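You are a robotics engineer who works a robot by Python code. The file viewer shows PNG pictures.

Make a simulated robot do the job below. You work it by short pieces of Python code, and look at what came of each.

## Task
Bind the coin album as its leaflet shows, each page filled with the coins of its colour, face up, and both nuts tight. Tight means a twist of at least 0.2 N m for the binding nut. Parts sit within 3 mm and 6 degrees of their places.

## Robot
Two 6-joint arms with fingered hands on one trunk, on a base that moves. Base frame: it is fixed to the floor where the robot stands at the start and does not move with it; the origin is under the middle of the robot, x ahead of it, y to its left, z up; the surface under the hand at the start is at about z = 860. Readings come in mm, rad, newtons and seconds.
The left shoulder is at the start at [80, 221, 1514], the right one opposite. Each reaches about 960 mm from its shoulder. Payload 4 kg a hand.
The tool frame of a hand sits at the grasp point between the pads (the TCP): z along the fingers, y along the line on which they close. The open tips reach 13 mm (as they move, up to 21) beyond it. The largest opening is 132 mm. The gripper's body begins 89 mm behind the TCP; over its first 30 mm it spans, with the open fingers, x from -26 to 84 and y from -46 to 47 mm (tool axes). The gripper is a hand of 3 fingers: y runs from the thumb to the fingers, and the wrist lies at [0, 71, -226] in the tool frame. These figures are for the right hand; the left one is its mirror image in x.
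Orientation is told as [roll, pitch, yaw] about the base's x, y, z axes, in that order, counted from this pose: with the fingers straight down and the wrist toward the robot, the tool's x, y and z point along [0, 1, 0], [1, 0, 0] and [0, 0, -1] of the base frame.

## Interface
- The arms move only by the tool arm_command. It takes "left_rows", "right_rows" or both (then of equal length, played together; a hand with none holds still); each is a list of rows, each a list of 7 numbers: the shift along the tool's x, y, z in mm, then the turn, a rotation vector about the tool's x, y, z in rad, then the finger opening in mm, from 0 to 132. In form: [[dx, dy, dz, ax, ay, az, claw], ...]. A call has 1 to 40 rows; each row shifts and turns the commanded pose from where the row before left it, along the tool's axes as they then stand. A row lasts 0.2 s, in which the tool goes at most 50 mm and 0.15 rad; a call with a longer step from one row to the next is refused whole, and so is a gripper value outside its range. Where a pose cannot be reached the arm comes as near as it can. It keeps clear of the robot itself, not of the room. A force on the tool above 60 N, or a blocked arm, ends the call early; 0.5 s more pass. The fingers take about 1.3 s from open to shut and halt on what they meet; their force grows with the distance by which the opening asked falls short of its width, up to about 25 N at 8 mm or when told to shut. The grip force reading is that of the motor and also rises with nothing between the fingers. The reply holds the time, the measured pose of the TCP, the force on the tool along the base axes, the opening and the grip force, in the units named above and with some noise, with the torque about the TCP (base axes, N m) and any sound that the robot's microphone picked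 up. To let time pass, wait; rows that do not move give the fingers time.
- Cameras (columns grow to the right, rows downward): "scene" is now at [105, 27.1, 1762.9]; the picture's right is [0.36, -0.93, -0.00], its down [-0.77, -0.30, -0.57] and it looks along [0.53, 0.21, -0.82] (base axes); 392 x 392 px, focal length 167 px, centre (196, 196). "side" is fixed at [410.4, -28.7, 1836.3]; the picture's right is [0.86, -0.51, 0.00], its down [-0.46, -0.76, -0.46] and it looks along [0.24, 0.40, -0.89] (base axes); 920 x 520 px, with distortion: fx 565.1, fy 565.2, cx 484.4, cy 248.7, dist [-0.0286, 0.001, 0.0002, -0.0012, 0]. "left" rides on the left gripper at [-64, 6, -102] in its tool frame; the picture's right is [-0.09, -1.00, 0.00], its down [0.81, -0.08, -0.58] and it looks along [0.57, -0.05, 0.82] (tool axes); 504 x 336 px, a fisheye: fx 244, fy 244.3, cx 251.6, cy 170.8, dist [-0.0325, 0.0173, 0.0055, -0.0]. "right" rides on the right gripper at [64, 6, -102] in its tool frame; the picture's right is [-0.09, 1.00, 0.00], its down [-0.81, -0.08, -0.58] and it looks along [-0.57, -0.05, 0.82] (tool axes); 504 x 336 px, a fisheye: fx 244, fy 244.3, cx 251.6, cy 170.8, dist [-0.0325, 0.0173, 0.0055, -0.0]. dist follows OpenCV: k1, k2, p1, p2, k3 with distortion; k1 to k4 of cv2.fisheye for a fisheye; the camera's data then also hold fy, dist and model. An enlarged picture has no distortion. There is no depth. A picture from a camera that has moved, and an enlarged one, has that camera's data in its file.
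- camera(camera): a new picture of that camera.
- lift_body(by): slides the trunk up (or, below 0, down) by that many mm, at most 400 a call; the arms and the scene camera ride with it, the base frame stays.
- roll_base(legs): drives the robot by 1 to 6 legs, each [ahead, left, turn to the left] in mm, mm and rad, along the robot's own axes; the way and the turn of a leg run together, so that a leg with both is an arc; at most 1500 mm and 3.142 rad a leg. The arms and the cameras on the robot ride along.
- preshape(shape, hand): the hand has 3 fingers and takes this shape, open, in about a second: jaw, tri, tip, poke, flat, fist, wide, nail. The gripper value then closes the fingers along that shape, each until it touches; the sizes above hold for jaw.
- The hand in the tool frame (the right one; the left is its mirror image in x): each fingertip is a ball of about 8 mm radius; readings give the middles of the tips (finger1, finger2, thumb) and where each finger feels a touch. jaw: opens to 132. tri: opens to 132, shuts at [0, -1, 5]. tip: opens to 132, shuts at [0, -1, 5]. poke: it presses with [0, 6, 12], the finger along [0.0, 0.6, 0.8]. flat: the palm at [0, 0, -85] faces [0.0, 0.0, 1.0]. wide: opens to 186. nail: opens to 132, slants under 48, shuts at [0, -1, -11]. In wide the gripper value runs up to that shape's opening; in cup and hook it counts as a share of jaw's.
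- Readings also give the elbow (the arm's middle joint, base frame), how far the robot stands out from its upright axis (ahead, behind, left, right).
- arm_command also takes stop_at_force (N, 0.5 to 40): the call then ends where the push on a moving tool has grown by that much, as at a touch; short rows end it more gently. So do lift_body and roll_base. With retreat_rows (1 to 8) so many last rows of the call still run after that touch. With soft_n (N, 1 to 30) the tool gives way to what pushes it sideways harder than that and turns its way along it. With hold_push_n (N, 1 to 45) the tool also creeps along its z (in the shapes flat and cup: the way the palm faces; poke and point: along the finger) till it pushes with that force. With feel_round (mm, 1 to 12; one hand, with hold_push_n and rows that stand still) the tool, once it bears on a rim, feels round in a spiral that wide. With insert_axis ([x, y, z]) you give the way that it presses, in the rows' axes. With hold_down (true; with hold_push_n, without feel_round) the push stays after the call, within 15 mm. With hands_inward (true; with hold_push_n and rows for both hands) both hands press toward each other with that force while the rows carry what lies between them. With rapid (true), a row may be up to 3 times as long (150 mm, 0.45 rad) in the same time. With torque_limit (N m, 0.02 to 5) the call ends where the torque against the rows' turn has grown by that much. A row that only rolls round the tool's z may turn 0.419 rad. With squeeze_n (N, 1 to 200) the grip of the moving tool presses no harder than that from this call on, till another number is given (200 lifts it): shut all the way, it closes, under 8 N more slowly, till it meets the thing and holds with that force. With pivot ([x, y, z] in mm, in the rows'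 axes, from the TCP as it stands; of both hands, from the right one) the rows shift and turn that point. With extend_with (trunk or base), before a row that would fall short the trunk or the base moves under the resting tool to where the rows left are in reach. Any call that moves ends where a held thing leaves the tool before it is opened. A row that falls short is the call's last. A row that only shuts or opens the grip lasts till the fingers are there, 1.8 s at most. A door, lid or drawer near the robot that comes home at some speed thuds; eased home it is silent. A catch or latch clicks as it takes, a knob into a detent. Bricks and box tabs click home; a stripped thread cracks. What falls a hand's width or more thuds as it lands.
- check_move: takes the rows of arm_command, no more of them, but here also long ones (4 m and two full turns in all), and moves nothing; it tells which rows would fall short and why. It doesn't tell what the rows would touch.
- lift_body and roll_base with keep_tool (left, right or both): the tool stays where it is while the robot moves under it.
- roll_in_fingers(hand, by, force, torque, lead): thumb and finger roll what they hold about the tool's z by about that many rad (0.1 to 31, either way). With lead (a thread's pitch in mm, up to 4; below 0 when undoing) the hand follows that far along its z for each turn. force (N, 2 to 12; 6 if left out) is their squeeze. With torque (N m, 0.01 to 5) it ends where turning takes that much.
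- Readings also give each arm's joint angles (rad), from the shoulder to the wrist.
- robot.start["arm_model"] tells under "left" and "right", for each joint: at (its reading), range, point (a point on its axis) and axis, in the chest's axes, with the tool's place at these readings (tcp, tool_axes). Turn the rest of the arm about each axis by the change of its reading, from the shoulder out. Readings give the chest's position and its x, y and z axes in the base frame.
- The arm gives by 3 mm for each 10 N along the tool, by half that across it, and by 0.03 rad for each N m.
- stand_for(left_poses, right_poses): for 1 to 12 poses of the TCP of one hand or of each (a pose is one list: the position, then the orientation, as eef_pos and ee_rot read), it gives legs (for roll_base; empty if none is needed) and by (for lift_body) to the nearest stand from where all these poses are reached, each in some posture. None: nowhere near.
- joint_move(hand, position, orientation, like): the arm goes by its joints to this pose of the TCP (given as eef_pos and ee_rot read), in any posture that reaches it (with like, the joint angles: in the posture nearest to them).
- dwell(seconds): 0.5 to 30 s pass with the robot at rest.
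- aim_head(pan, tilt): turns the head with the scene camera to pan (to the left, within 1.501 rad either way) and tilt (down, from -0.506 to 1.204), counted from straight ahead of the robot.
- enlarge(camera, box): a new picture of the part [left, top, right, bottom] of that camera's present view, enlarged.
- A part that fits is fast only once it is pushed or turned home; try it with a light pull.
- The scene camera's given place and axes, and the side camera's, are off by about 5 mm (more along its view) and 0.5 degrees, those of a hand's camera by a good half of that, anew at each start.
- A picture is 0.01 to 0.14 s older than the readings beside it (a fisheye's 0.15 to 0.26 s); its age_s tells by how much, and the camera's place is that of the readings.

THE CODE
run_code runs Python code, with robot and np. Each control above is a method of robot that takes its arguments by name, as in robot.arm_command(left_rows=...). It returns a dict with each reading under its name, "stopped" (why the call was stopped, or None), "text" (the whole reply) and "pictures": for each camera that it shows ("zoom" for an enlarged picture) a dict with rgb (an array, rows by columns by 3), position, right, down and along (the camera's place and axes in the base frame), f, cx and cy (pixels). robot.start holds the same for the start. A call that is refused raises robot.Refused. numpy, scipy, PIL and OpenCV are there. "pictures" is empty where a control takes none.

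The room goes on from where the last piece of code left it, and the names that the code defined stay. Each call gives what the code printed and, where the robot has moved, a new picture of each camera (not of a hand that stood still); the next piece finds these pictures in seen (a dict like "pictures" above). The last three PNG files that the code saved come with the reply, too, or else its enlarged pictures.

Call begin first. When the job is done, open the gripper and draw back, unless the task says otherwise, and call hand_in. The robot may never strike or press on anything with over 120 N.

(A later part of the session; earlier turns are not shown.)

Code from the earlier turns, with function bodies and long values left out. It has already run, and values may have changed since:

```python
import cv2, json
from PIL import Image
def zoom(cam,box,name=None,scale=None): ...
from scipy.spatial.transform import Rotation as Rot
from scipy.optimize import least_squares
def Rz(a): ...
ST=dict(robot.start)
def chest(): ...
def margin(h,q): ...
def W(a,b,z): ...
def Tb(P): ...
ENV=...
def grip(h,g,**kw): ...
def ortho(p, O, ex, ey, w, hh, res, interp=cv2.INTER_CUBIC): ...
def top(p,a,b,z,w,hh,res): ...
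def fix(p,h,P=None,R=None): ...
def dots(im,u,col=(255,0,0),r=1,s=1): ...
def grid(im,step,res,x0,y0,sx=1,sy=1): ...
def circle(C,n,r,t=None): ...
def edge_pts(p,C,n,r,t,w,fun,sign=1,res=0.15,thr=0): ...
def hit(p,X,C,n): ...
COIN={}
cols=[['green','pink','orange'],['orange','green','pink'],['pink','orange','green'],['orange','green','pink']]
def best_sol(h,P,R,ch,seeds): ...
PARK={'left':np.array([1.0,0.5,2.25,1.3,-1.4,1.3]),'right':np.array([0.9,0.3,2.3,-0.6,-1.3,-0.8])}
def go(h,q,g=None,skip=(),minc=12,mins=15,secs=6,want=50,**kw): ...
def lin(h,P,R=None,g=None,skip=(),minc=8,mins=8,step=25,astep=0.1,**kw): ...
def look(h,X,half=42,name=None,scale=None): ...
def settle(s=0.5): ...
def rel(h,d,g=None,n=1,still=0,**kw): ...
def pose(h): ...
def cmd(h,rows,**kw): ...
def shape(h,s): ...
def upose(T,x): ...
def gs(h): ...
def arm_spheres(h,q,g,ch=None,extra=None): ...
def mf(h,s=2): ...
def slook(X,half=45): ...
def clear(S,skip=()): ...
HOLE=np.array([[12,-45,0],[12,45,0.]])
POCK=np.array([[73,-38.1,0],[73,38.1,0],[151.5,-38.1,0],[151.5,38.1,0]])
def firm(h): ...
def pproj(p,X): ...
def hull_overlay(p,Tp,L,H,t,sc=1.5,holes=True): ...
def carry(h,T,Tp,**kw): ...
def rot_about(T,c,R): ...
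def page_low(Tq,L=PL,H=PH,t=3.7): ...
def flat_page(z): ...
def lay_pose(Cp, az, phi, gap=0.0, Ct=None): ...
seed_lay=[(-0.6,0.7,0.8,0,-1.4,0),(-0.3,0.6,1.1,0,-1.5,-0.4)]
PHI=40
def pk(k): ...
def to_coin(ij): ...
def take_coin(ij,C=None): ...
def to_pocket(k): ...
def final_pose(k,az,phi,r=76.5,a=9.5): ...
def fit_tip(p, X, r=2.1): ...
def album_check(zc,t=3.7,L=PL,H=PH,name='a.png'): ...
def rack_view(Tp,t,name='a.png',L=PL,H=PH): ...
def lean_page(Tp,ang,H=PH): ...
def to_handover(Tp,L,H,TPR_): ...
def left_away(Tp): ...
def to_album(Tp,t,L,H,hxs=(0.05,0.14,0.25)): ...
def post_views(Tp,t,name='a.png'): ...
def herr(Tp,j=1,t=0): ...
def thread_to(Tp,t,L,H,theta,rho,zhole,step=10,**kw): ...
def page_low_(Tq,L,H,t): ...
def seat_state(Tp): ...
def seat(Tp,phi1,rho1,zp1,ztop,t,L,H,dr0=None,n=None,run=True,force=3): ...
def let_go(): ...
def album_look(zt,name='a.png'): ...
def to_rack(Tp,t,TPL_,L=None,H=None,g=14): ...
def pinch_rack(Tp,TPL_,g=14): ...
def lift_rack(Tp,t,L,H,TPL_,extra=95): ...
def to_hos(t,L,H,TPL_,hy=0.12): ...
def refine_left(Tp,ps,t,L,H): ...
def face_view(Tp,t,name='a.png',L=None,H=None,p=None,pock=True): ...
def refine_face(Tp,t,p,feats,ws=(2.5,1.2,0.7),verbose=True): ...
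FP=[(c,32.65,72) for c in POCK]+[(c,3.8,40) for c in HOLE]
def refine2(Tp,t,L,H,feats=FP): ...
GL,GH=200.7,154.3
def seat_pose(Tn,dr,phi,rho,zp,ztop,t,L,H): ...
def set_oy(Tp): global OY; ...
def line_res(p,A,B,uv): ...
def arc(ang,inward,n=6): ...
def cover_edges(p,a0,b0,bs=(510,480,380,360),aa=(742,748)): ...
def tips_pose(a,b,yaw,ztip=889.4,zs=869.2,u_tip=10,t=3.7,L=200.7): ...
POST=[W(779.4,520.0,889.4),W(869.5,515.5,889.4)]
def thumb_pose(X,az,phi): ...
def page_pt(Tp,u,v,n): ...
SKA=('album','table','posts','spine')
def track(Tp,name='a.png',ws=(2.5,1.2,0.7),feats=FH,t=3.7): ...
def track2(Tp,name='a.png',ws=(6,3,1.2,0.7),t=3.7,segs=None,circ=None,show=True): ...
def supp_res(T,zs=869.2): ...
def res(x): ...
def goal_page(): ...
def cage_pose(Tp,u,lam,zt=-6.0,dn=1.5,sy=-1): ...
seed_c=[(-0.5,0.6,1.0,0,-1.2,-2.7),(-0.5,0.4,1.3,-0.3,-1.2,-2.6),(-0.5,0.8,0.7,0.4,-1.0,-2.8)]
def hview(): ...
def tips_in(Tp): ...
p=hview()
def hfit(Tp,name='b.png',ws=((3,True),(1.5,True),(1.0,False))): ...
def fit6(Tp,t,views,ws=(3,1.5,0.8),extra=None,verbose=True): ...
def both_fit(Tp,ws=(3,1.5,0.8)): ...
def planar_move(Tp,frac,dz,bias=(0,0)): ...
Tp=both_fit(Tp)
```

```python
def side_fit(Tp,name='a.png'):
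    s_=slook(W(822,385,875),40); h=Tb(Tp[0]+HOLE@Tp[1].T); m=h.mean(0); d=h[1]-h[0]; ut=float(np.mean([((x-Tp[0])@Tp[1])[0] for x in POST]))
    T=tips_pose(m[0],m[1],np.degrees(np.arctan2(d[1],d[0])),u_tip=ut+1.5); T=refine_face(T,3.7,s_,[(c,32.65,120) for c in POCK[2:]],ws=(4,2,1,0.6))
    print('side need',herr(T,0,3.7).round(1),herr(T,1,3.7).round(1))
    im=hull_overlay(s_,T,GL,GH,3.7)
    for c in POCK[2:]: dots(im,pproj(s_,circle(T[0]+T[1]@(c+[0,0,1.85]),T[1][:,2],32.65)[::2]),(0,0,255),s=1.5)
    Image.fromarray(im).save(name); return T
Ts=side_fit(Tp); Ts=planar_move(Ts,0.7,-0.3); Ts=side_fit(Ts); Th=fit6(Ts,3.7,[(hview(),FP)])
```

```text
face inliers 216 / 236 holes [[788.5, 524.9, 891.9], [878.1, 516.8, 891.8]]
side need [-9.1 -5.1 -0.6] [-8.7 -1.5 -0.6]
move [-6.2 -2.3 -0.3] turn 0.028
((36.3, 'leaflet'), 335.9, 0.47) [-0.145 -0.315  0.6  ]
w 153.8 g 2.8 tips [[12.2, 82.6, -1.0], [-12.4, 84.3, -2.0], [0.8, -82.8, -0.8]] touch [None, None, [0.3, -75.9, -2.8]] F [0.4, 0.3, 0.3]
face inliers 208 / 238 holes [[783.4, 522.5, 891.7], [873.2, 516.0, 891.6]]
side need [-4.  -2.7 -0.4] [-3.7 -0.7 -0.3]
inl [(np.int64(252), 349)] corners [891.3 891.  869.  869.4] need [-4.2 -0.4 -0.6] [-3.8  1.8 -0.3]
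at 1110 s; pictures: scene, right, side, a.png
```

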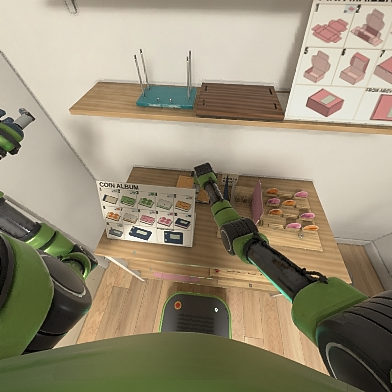

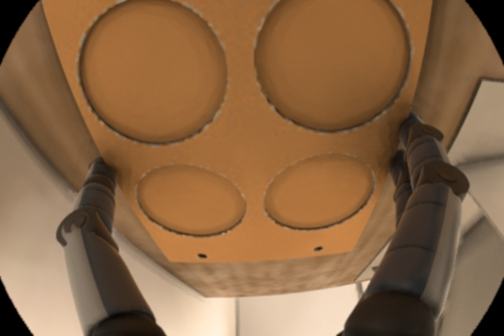

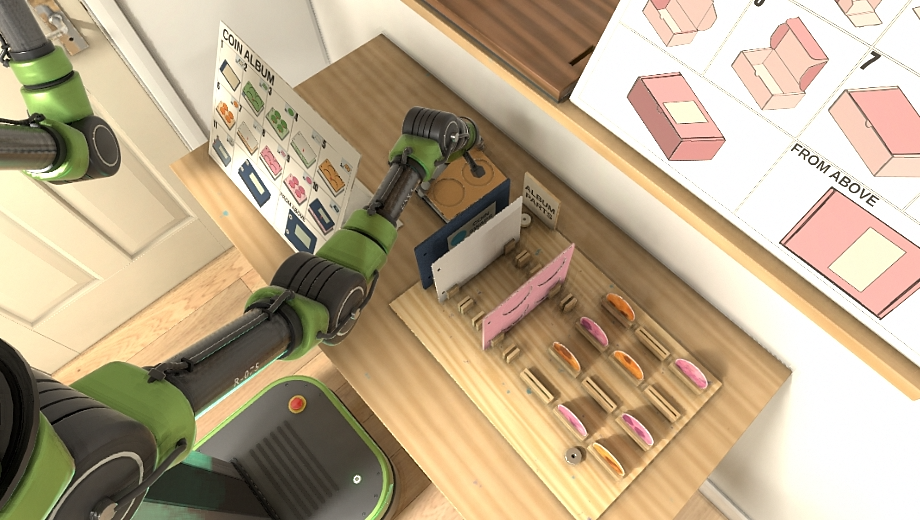

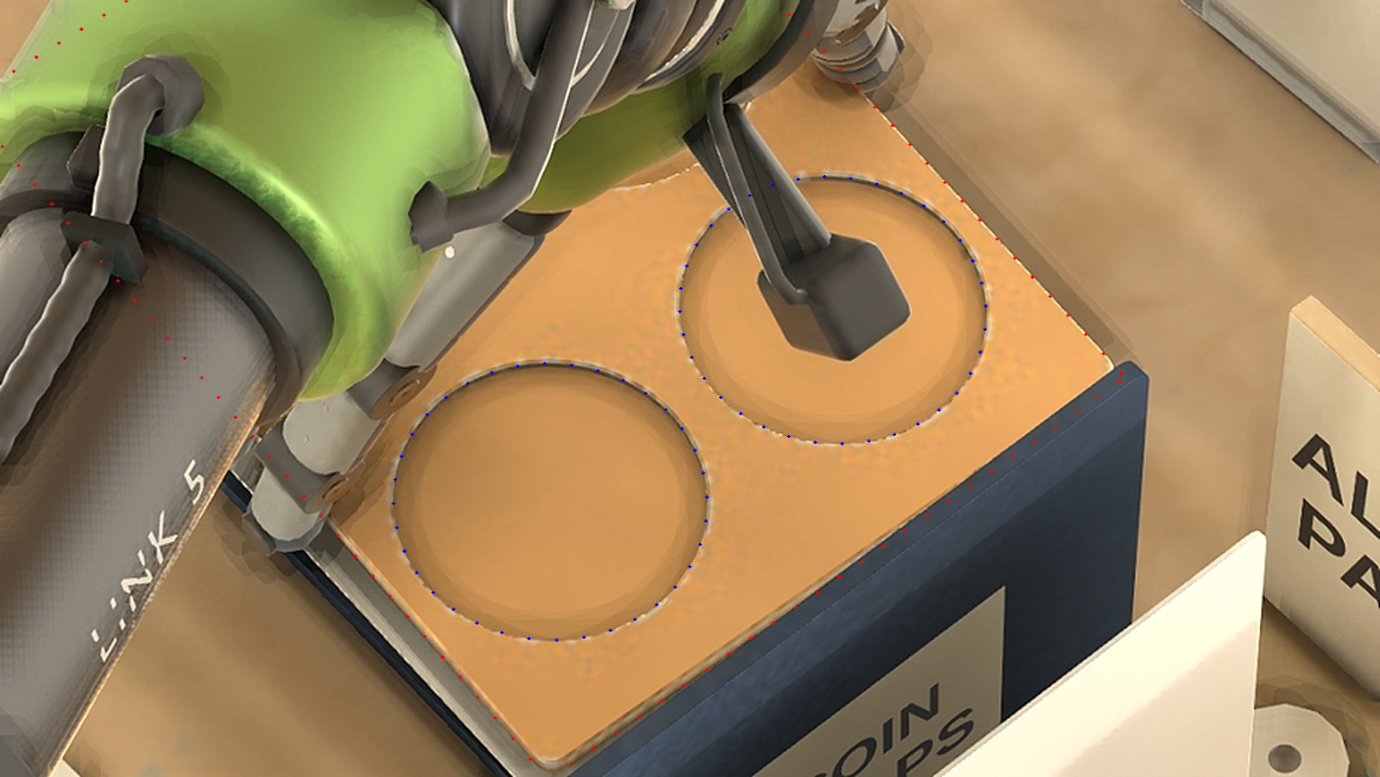

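```python
Ts=planar_move(Ts,1.0,-0.3,bias=(-0.2,-0.2)); Ts=side_fit(Ts); Th=fit6(Ts,3.7,[(hview(),FP)])
ims=[look('right',x,22)['rgb'] for x in POST]; Image.fromarray(np.hstack(ims)).save('b.png')
```

```text
move [-4.1 -1.9 -0.3] turn 0.022
STOPPED stopped in row 3 (right hand): the held thing left the tool; the commanded pose is now the measured one
((39.3, 'leaflet'), 337.1, 0.44) [-0.121  0.141  0.65 ]
w 153.2 g 3.2 tips [[12.2, 82.6, -1.0], [-12.0, 83.2, -0.8], [0.8, -82.8, -0.8]] touch None F [0.4, 0.0, 0.9]
face inliers 69 / 182 holes [[777.8, 519.3, 891.4], [867.6, 514.5, 891.3]]
side need [ 1.6  0.5 -0.1] [ 1.8  0.8 -0.1]
inl [(np.int64(62), 154)] corners [891.3 891.7 862.8 862.4] need [ 4.2  4.  -0.2] [ 4.3  1.4 -0.5]
at 1113 s; pictures: scene, side, a.png, b.png
```

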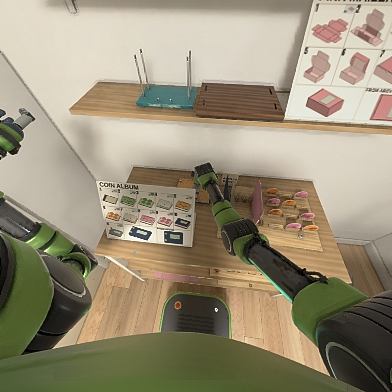

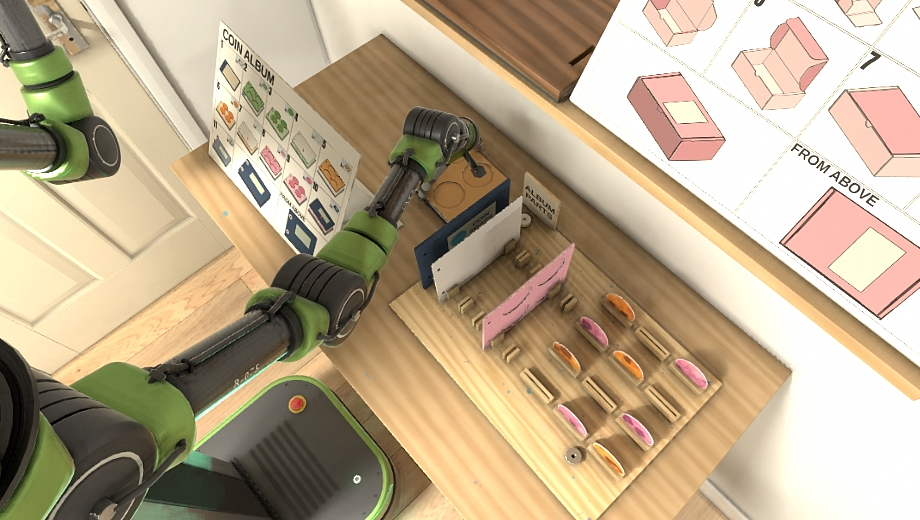

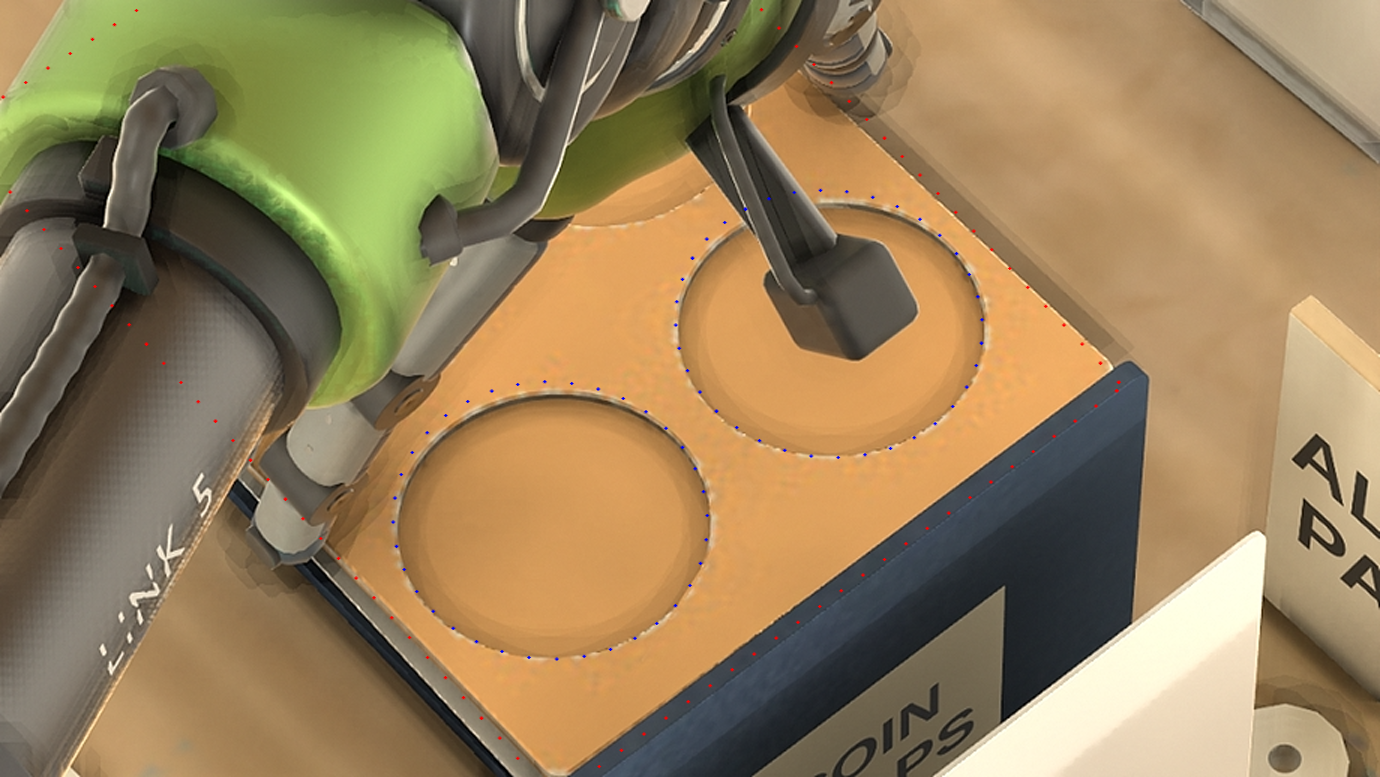

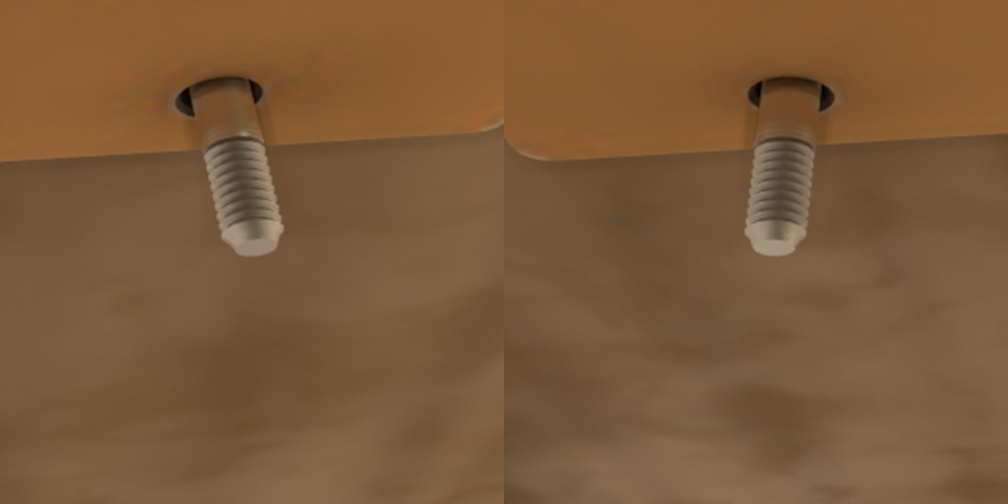

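```python
del ENV['spine']; ENV['posts']=([772,508,860],[877,528,891]); ENV['album']=([732,322,850],[908,540,874])
cmd('right',[[0,0,0,0,0,0,g] for g in(160,168,174,174)],squeeze_n=200); settle(); gs('right')
print(lin('right',pose('right')[0]+[0,0,60],None,174,skip=SKA,step=10))
# look at the stack's near edge on the way out
print(go('right',PARK['right'],174,secs=10)); shape('right','jaw'); grip('right',20)
p=slook((POST[0]+POST[1])/2); tips=[fit_tip(p,X) for X in POST]; print('tips',Tb(np.array(tips)).round(1).tolist())
p=slook(W(820,430,870),56); Image.fromarray(grid(top(p,820,432,872.9,920,760,0.25),20,0.25,432,820,-1,-1)).save('a.png'); Image.fromarray(p['rgb']).resize((1380,780),Image.BICUBIC).save('b.png')
```

```text
w 171.9 g 0.0 tips [[11.5, 94.8, -7.8], [-12.6, 94.5, -8.0], [0.6, -96.5, -10.4]] touch None F [-0.6, 0.0, -0.2]
((32.1, 'leaflet'), 337.4, 0.4)
path clearances [36, 39, 36, 52, 45]
((32.4, 'leaflet'), 337.9, 0.27)
tips [[778.9, 520.4, 889.4], [869.3, 515.7, 889.4]]
at 1129 s; pictures: scene, right, side, a.png, b.png
```

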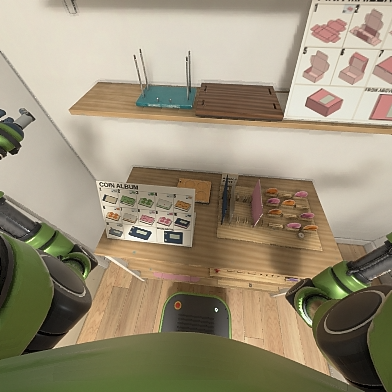

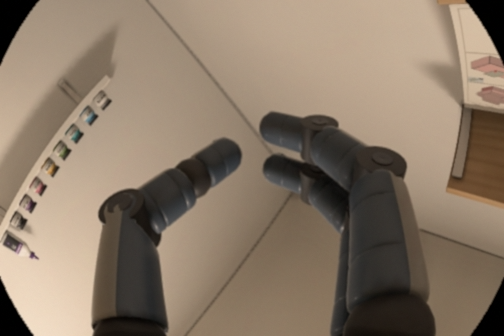

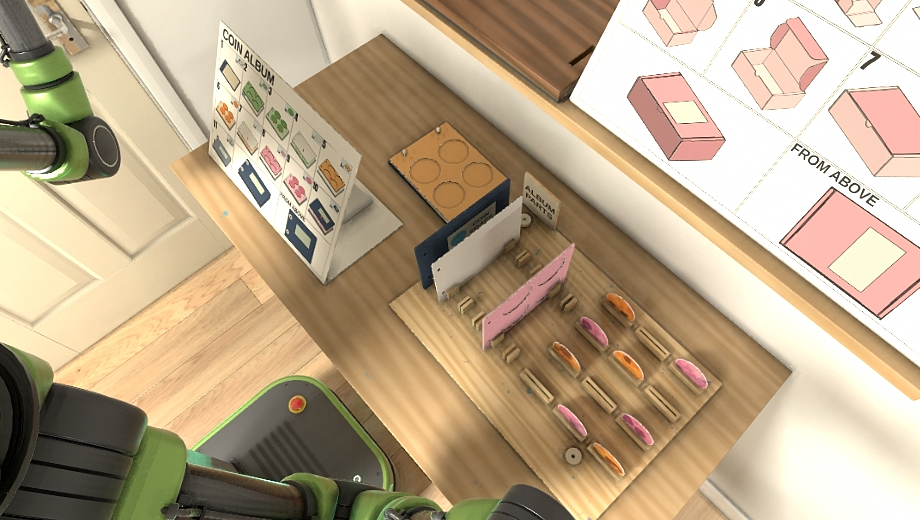

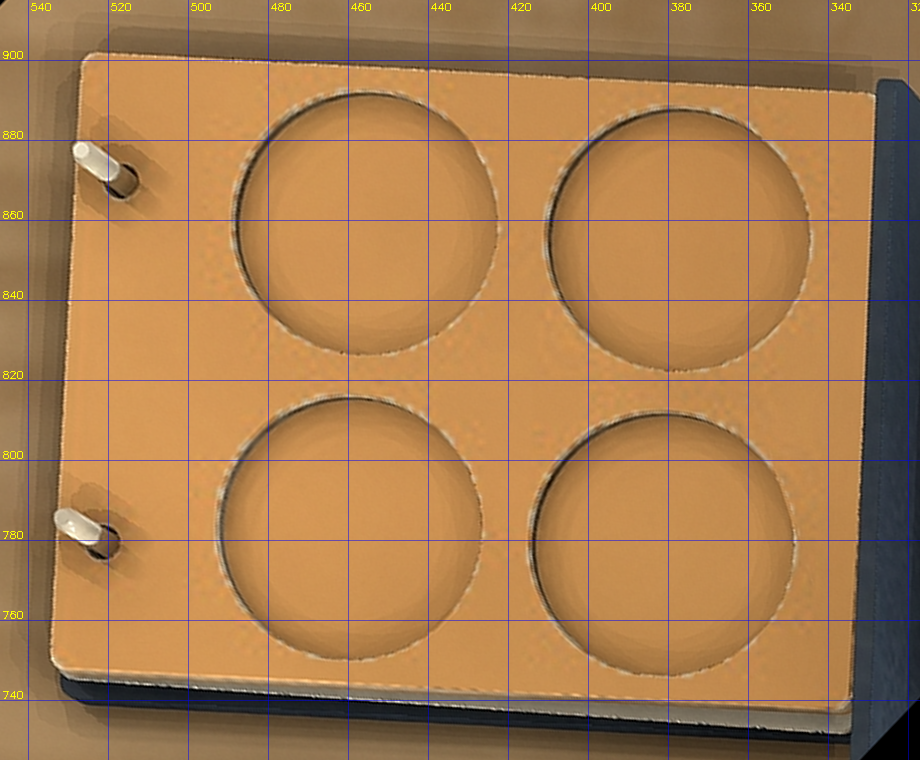

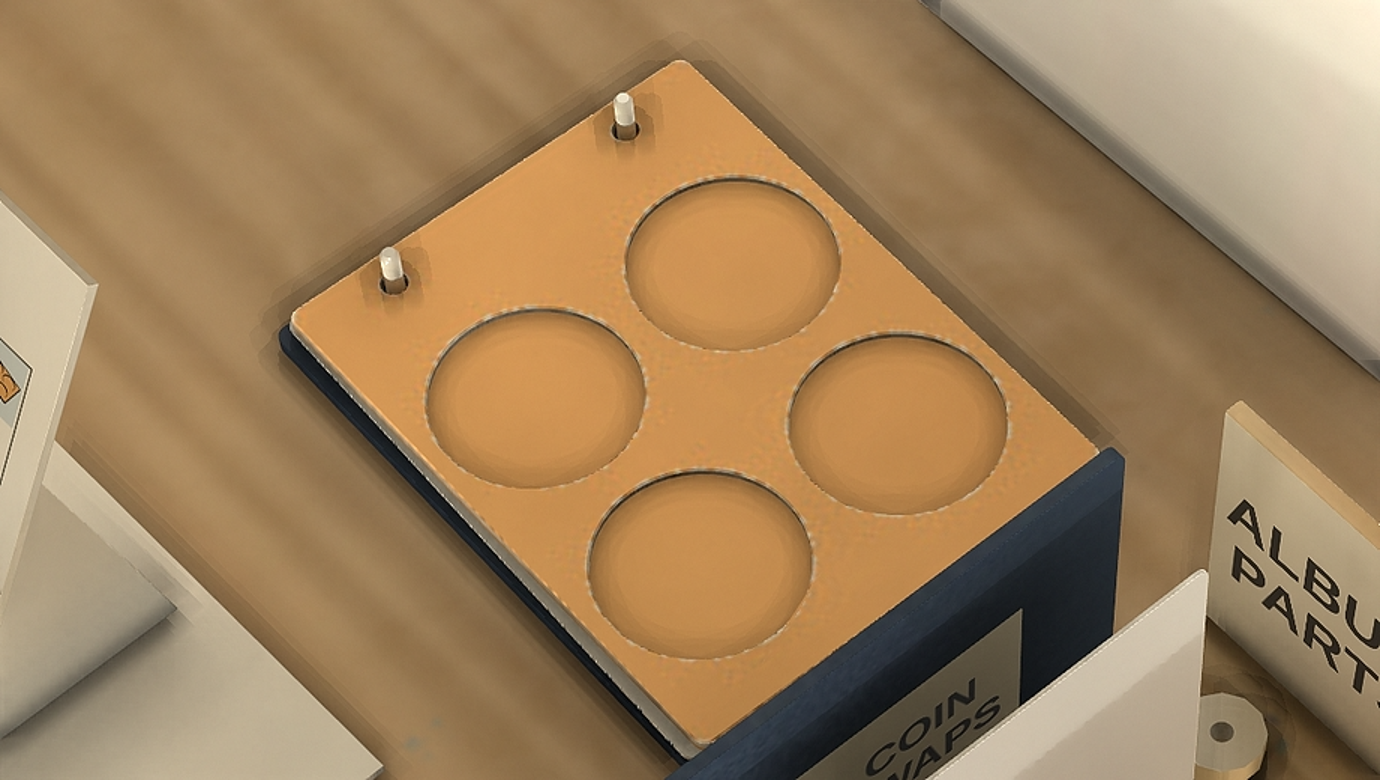

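```python
POST=[x.copy() for x in tips]
def zt_of(g): return float(np.interp(g,[150,153,156,160,174],[-0.3,-1.0,-2.4,-4.2,-8.0]))
def square_pose(u,zb,g,lam=0): return cage_pose(flat_page(zb),u,lam,zt=zt_of(g),dn=0)
for u in(130,140,150,160):
    T=square_pose(u,871.5,166); o=[]
    for dz in(0,30,60):
        q=best_sol('right',T[0]+[0,0,dz],T[1],chest(),seed_c); o.append((clear(arm_spheres('right',q,174),SKA[:3]),round(margin('right',q),2)) if q is not None else None)
    print(u,o)
shape('right','wide'); grip('right',172)
T=square_pose(145,871.5,166); q=best_sol('right',T[0]+[0,0,60],T[1],chest(),seed_c)
print(go('right',q,172,secs=12)); print(lin('right',T[0]+[0,0,15],T[1],172,skip=SKA,step=10)); settle()
Tp=fit6(flat_page(871.05),3.7,[(hview(),FP)]); tips_in(flat_page(871.05)); tips_in(Tp)
Image.fromarray(hull_overlay(hview(),Tp,GL,GH,3.7,sc=2)).save('b.png')
```

```text
130 [((14.5, 'leaflet'), 0.55), ((10.8, 'leaflet'), 0.5), ((9.2, 'leaflet'), 0.45)]
140 [((22.1, 'leaflet'), 0.52), ((18.8, 'leaflet'), 0.47), ((16.8, 'leaflet'), 0.43)]
150 [((29.7, 'rack'), 0.5), ((25.1, 'leaflet'), 0.45), ((22.6, 'leaflet'), 0.41)]
160 [((19.7, 'rack'), 0.47), ((19.7, 'rack'), 0.43), ((19.7, 'rack'), 0.39)]
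path clearances [49, 54, 48, 42, 42, 22]
((19.6, 'leaflet'), 332.3, 0.26)
((21.5, 'leaflet'), 332.5, 0.44)
inl [(np.int64(265), 368)] corners [869.7 869.7 869.  869.1] need [ 0.   1.6 19.7] [ 0.5  1.6 19.8]
[[158.4, -94.0, 17.1], [133.9, -93.8, 16.8], [144.7, 95.3, 18.0]]
[[156.8, -93.7, 17.1], [132.3, -93.5, 16.6], [143.0, 95.6, 18.0]]
at 1142 s; pictures: scene, right, side, b.png
```

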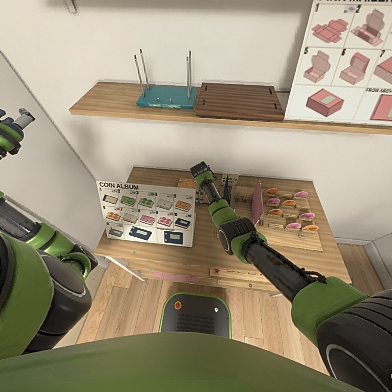

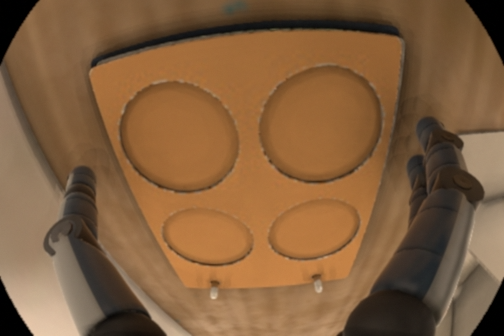

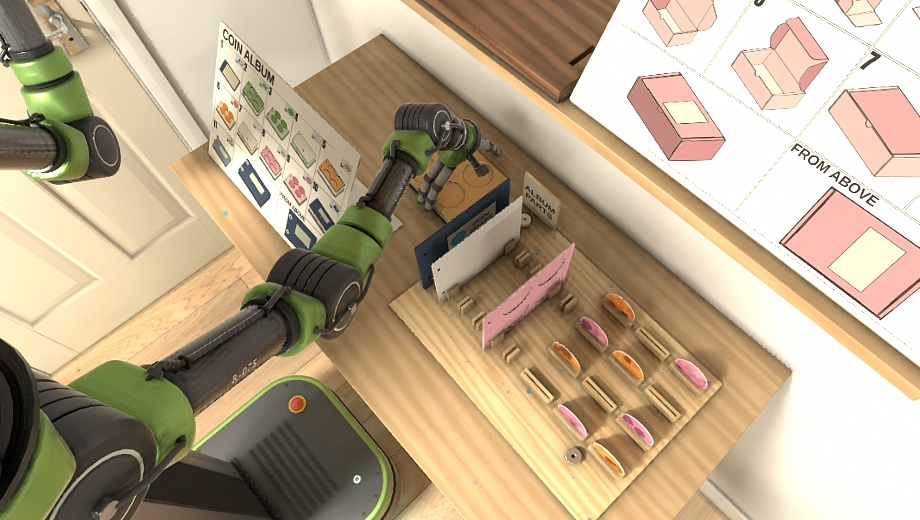

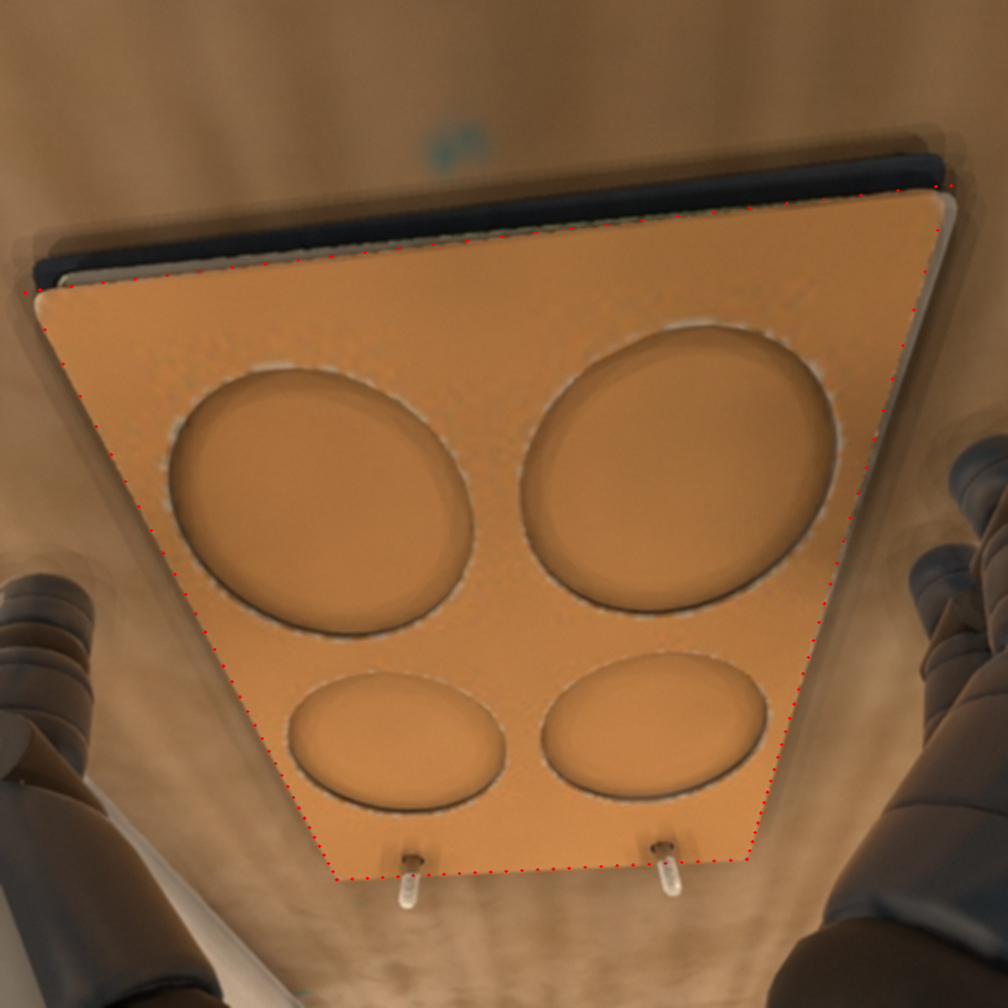

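```python
def square_close(zb,force=4):
    P,R=pose('right'); rel('right',[0,0,zb+zt_of(166)-P[2]],n=8,stop_at_force=2); settle(); gp=166; grip('right',166,squeeze_n=force)
    for g in(162,159,156,153):
        dz=zt_of(g)-zt_of(gp); cmd('right',[[0,0,-dz,0,0,0,g],[0,0,0,0,0,0,g]]); gp=g
    settle(); gs('right'); cmd('right',[[0,0,0,0,0,0,148]]*3); settle(); gs('right'); print(mf('right',1)); tips_in(flat_page(zb))
    Image.fromarray(hview()['rgb']).resize((1008,1008),Image.BICUBIC).save('b.png')
def square_open():
    cmd('right',[[0,0,0,0,0,0,g] for g in(160,168,174,174)],squeeze_n=200); settle(); rel('right',[0,0,20],n=4); settle()
    Image.fromarray(hview()['rgb']).resize((1008,1008),Image.BICUBIC).save('a.png')
square_close(871.3); square_open()
```

```text
w 154.5 g 4.2 tips [[11.7, 82.7, -1.1], [-11.8, 83.1, 0.3], [-0.1, -84.4, -1.3]] touch [[12.2, 78.4, 0.9], [-10.7, 77.9, 0.8], [0.6, -76.2, -0.3]] F [-0.4, -0.7, 1.8]
w 152.7 g 4.4 tips [[12.1, 82.7, -0.7], [-11.8, 83.1, 0.3], [-0.3, -83.9, -0.6]] touch [[11.8, 78.2, 2.3], [-11.4, 77.1, 0.7], [0.4, -76.2, -0.3]] F [-0.4, -0.1, 1.4]
[-0.684 -0.16   1.34 ]
[[158.6, -81.6, 1.1], [134.5, -81.9, -0.1], [145.8, 85.1, 1.1]]
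at 1156 s; pictures: scene, right, side, b.png, a.png
```

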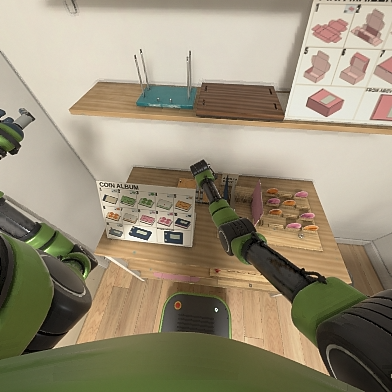

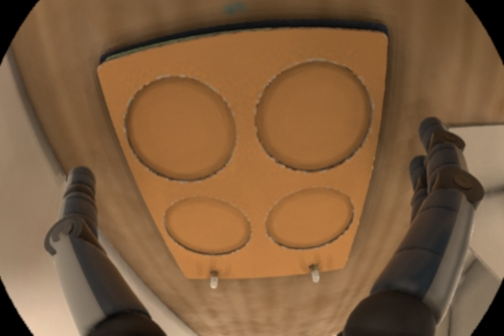

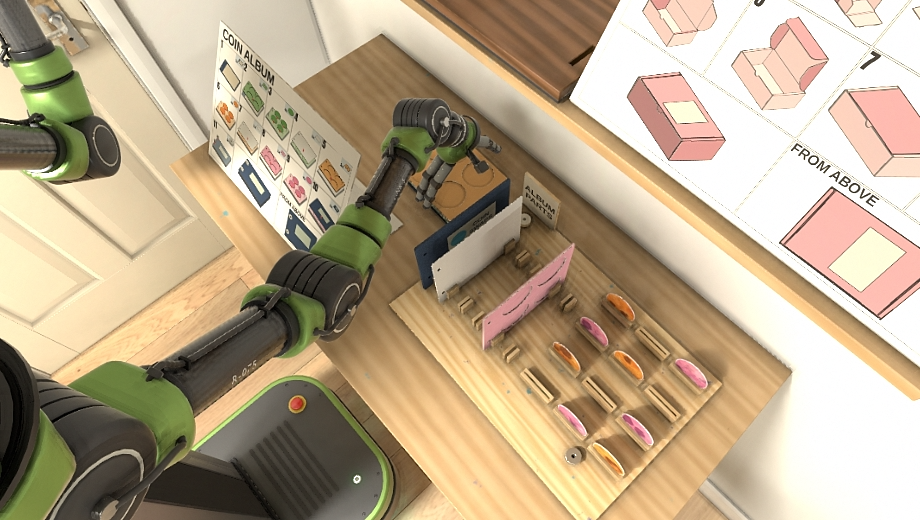

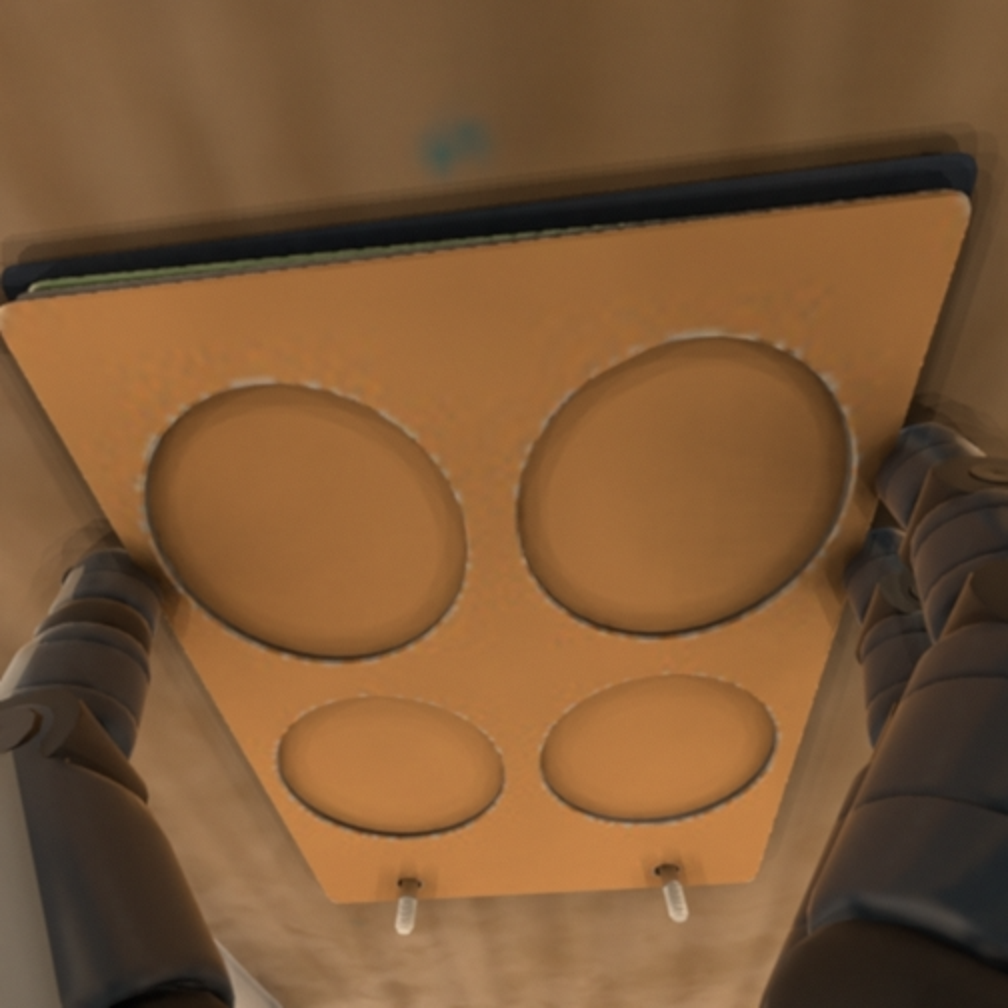

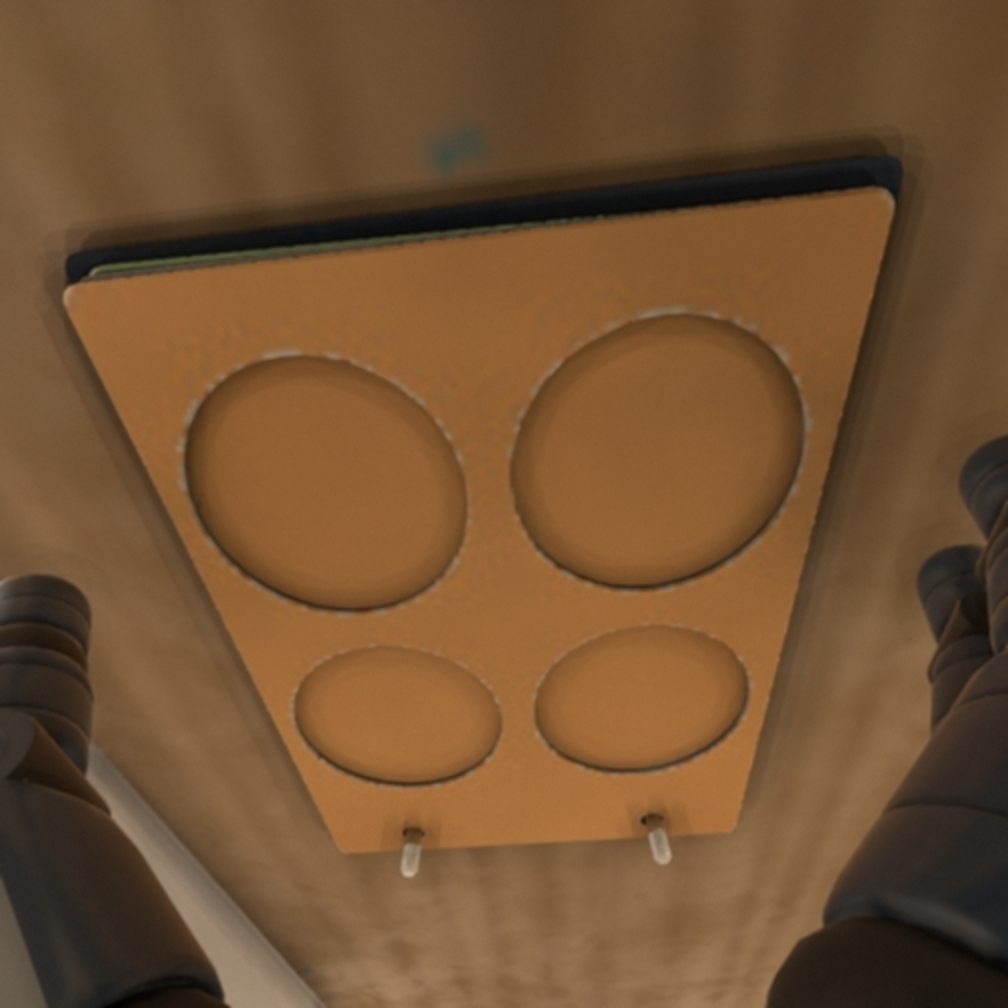

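```python
Tf=flat_page(871.05)
ims=[look('right',page_pt(Tf,200,v,-3),22)['rgb'] for v in(77,-77)]; Image.fromarray(np.hstack(ims)).save('c.png')
print(lin('right',pose('right')[0]+[0,0,40],None,174,skip=SKA,step=10)); print(go('right',PARK['right'],174,secs=10)); shape('right','jaw'); grip('right',20)
p=slook((POST[0]+POST[1])/2); tips=[fit_tip(p,X) for X in POST]; print('tips',Tb(np.array(tips)).round(1).tolist()); POST=[x.copy() for x in tips]
def edge_strip(zt,name='a.png'):
    Tf=flat_page(zt); p=slook(page_pt(Tf,100,-77,0),43)
    im=ortho(p,page_pt(Tf,100,-80,0),Tf[1][:,0],-Tf[1][:,1],1500,260,0.14).copy()
    for v in range(-95,-62,1):
        j=int(round(130-(v+80)/0.14)); 
        for x0 in(0,700,1380): im[j,x0:x0+(30 if v%5==0 else 12)]=(255,0,0)
        if v%5==0: cv2.putText(im,str(v),(32,j+4),0,0.4,(255,255,0))
    return im
Image.fromarray(np.vstack([edge_strip(z) for z in(872.9,868.0,864.2)])).save('a.png')
p=slook(W(820,430,870),56); Tp=refine_face(flat_page(871.05),3.7,p,FP); Tf=flat_page(871.05); print('orange offset',((page_pt(Tp,100,0,0)-Tf[0])@Tf[1]-[100,0,0]).round(2),np.degrees(Rot.from_matrix(Tf[1].T@Tp[1]).as_rotvec()).round(2))
```

```text
((20.1, 'leaflet'), 333.2, 0.41)
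path clearances [21, 44, 41, 51, 44]
((17.7, 'leaflet'), 333.5, 0.27)
tips [[779.0, 520.4, 889.4], [869.4, 515.8, 889.4]]
face inliers 268 / 363 holes [[779.9, 520.7, 871.0], [869.8, 516.4, 871.0]]
orange offset [-0.5   0.89  0.  ] [0.   0.   0.16]
at 1169 s; pictures: scene, right, side, c.png, a.png
```

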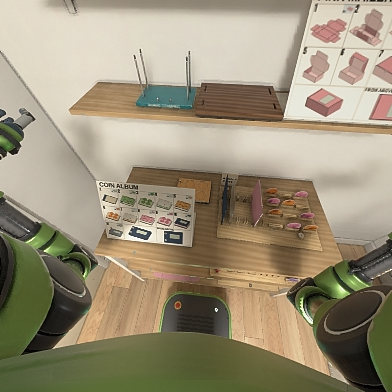

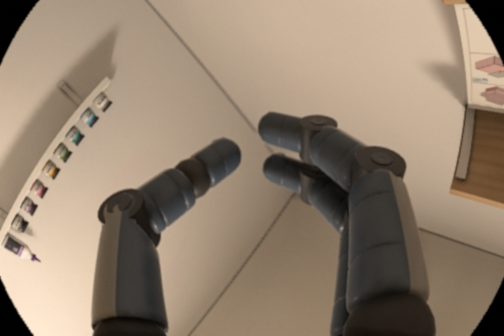

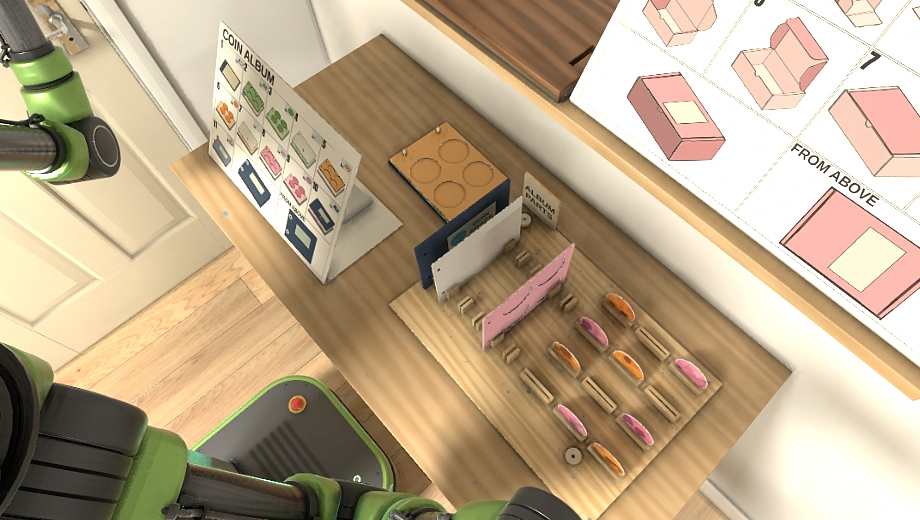

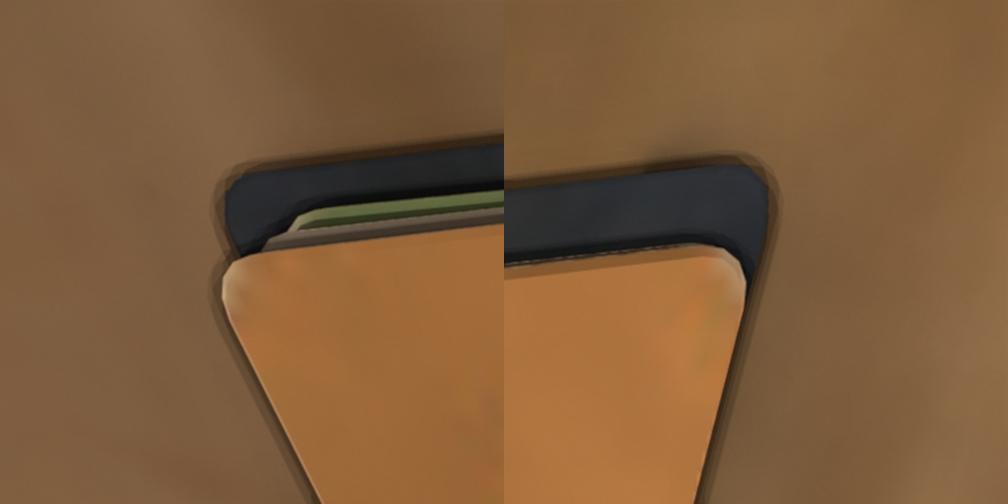

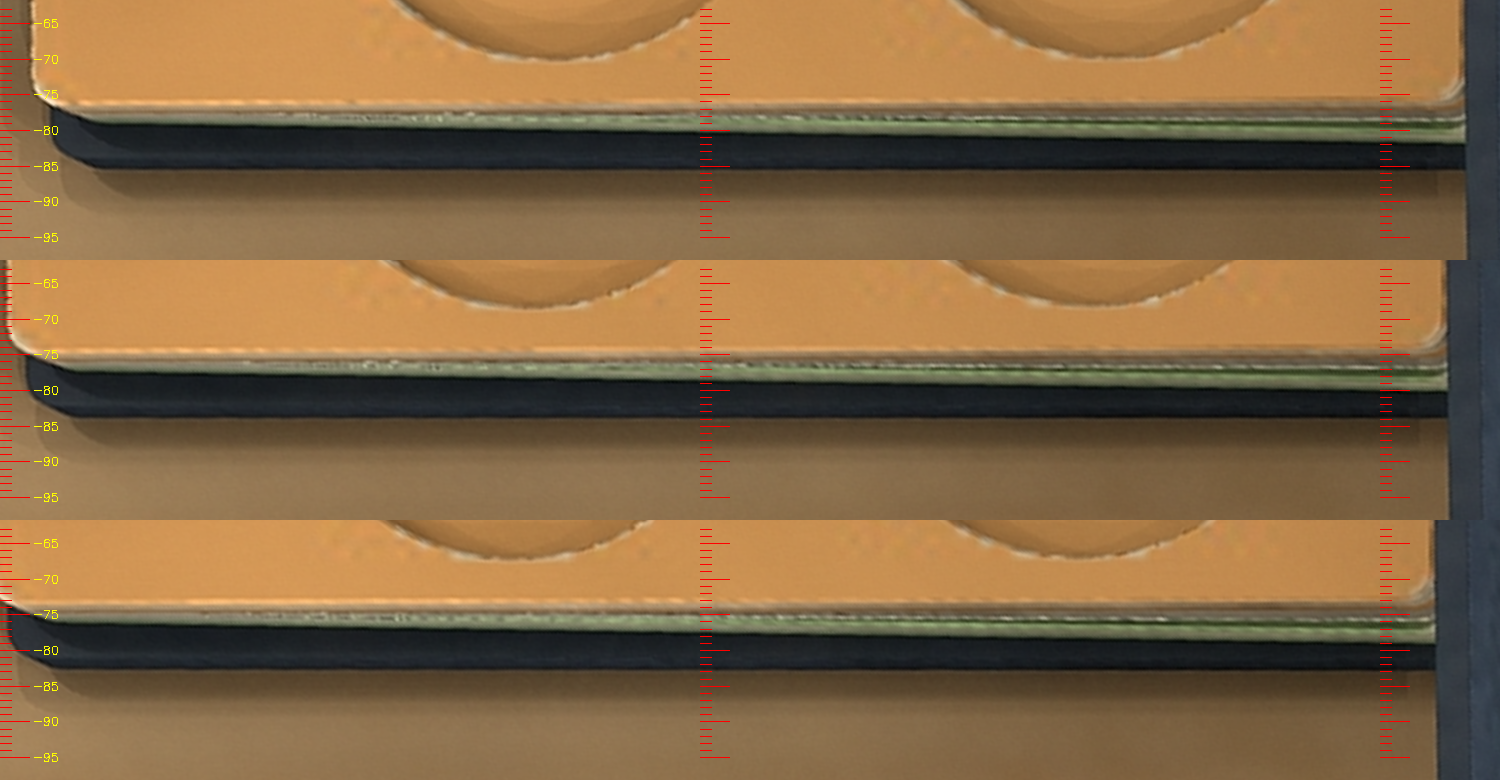

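```python
ZF=870.9; PK=[page_pt(Tp,c[0],c[1],0) for c in POCK]
def scan_az():
  for k,azs in((0,(48,52,56,60,64)),(1,(35,45,55)),(2,(17,20,23,26,29)),(3,(8,12,16,20))):
    o=[]
    for az in azs:
        cs=[];m=9
        for T in(final_pose(k,az,PHI),lay_pose(pk(k),az,PHI)):
          for dz in(0,25,50):
            q=best_sol('right',T[0]+[0,0,dz],T[1],chest(),seed_lay); cs.append(clear(arm_spheres('right',q,20),('album','table','posts'))); m=min(m,margin('right',q))
        o.append((az,round(min(cs)[0]),round(m,2)))
    print(k,o)
scan_az(); print(cols)
C=to_coin((0,2))
```

```text
0 [(48, 13, 0.31), (52, 23, 0.31), (56, 24, 0.31), (60, 22, 0.31), (64, 22, 0.32)]
1 [(35, 27, 0.43), (45, 32, 0.44), (55, 35, 0.46)]
2 [(17, -2, 0.25), (20, 5, 0.25), (23, 12, 0.25), (26, 19, 0.25), (29, 12, 0.25)]
3 [(8, 17, 0.36), (12, 27, 0.36), (16, 27, 0.36), (20, 24, 0.36)]
[['green', 'pink', 'orange'], ['orange', 'green', 'pink'], ['pink', 'orange', 'green'], ['orange', 'green', 'pink']]
((71.8, 'coins'), 400.2, 0.28)
((72.1, 'board'), 396.3, 0.41)
coin in hand [ 1.53  0.58 53.22] [-0.018  0.999  0.035] width 1.6 pinch off plane -1.07
coin seen - model [-1.  -0.6  0.8]
at 1178 s; pictures: scene, right, side, a.png
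```

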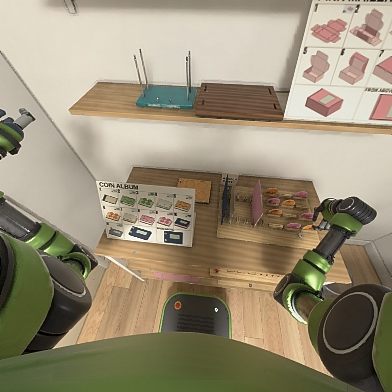

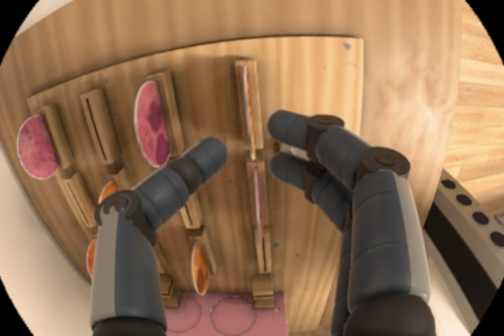

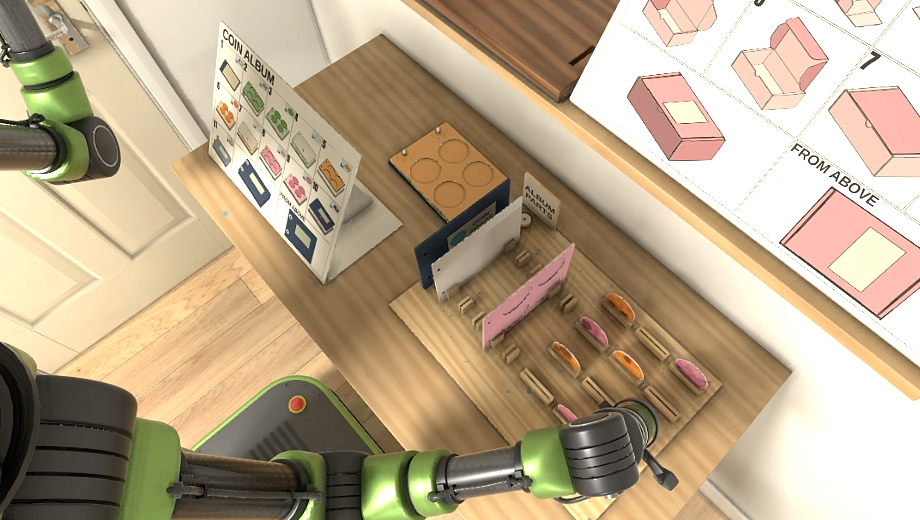

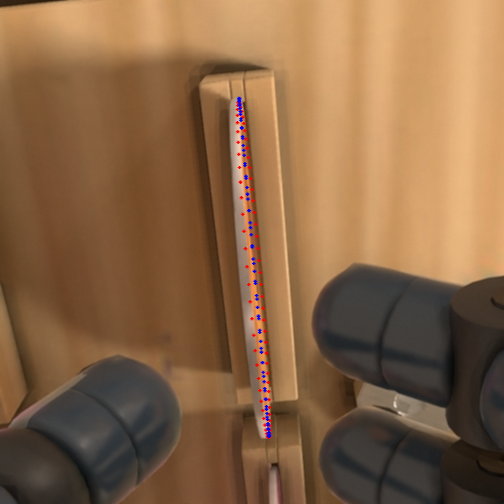

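```python
AZ={0:55,1:48,2:26,3:14}
def face_c(ij,C): X=(C+COIN[ij])/2; X[2]=900.7; return X
take_coin((0,2),face_c((0,2),C)); ct=to_pocket(1)
```

```text
w 0.0 g 25.4 tips [[11.4, 7.1, 4.1], [-12.0, 6.9, 4.9], [-0.4, -6.4, 2.7]] touch [[12.5, 2.0, 4.8], [-10.6, 2.0, 4.1], [-0.1, -0.4, 2.9]] F [-2.1, 0.5, 0.5]
path clearances [42, 58, 46, 54, 43]
((38.2, 'posts'), 340.9, 0.4)
((16.6, 'posts'), 341.4, 0.53)
rim [858.9 454.3 872.9] r 32.65 inl 123 / 143
coin in hand [ 1.32 -0.8  26.13] [-0.008  0.998  0.058] width 2.2 pinch off plane 0.74
at 1196 s; pictures: scene, right, side, b.png
```

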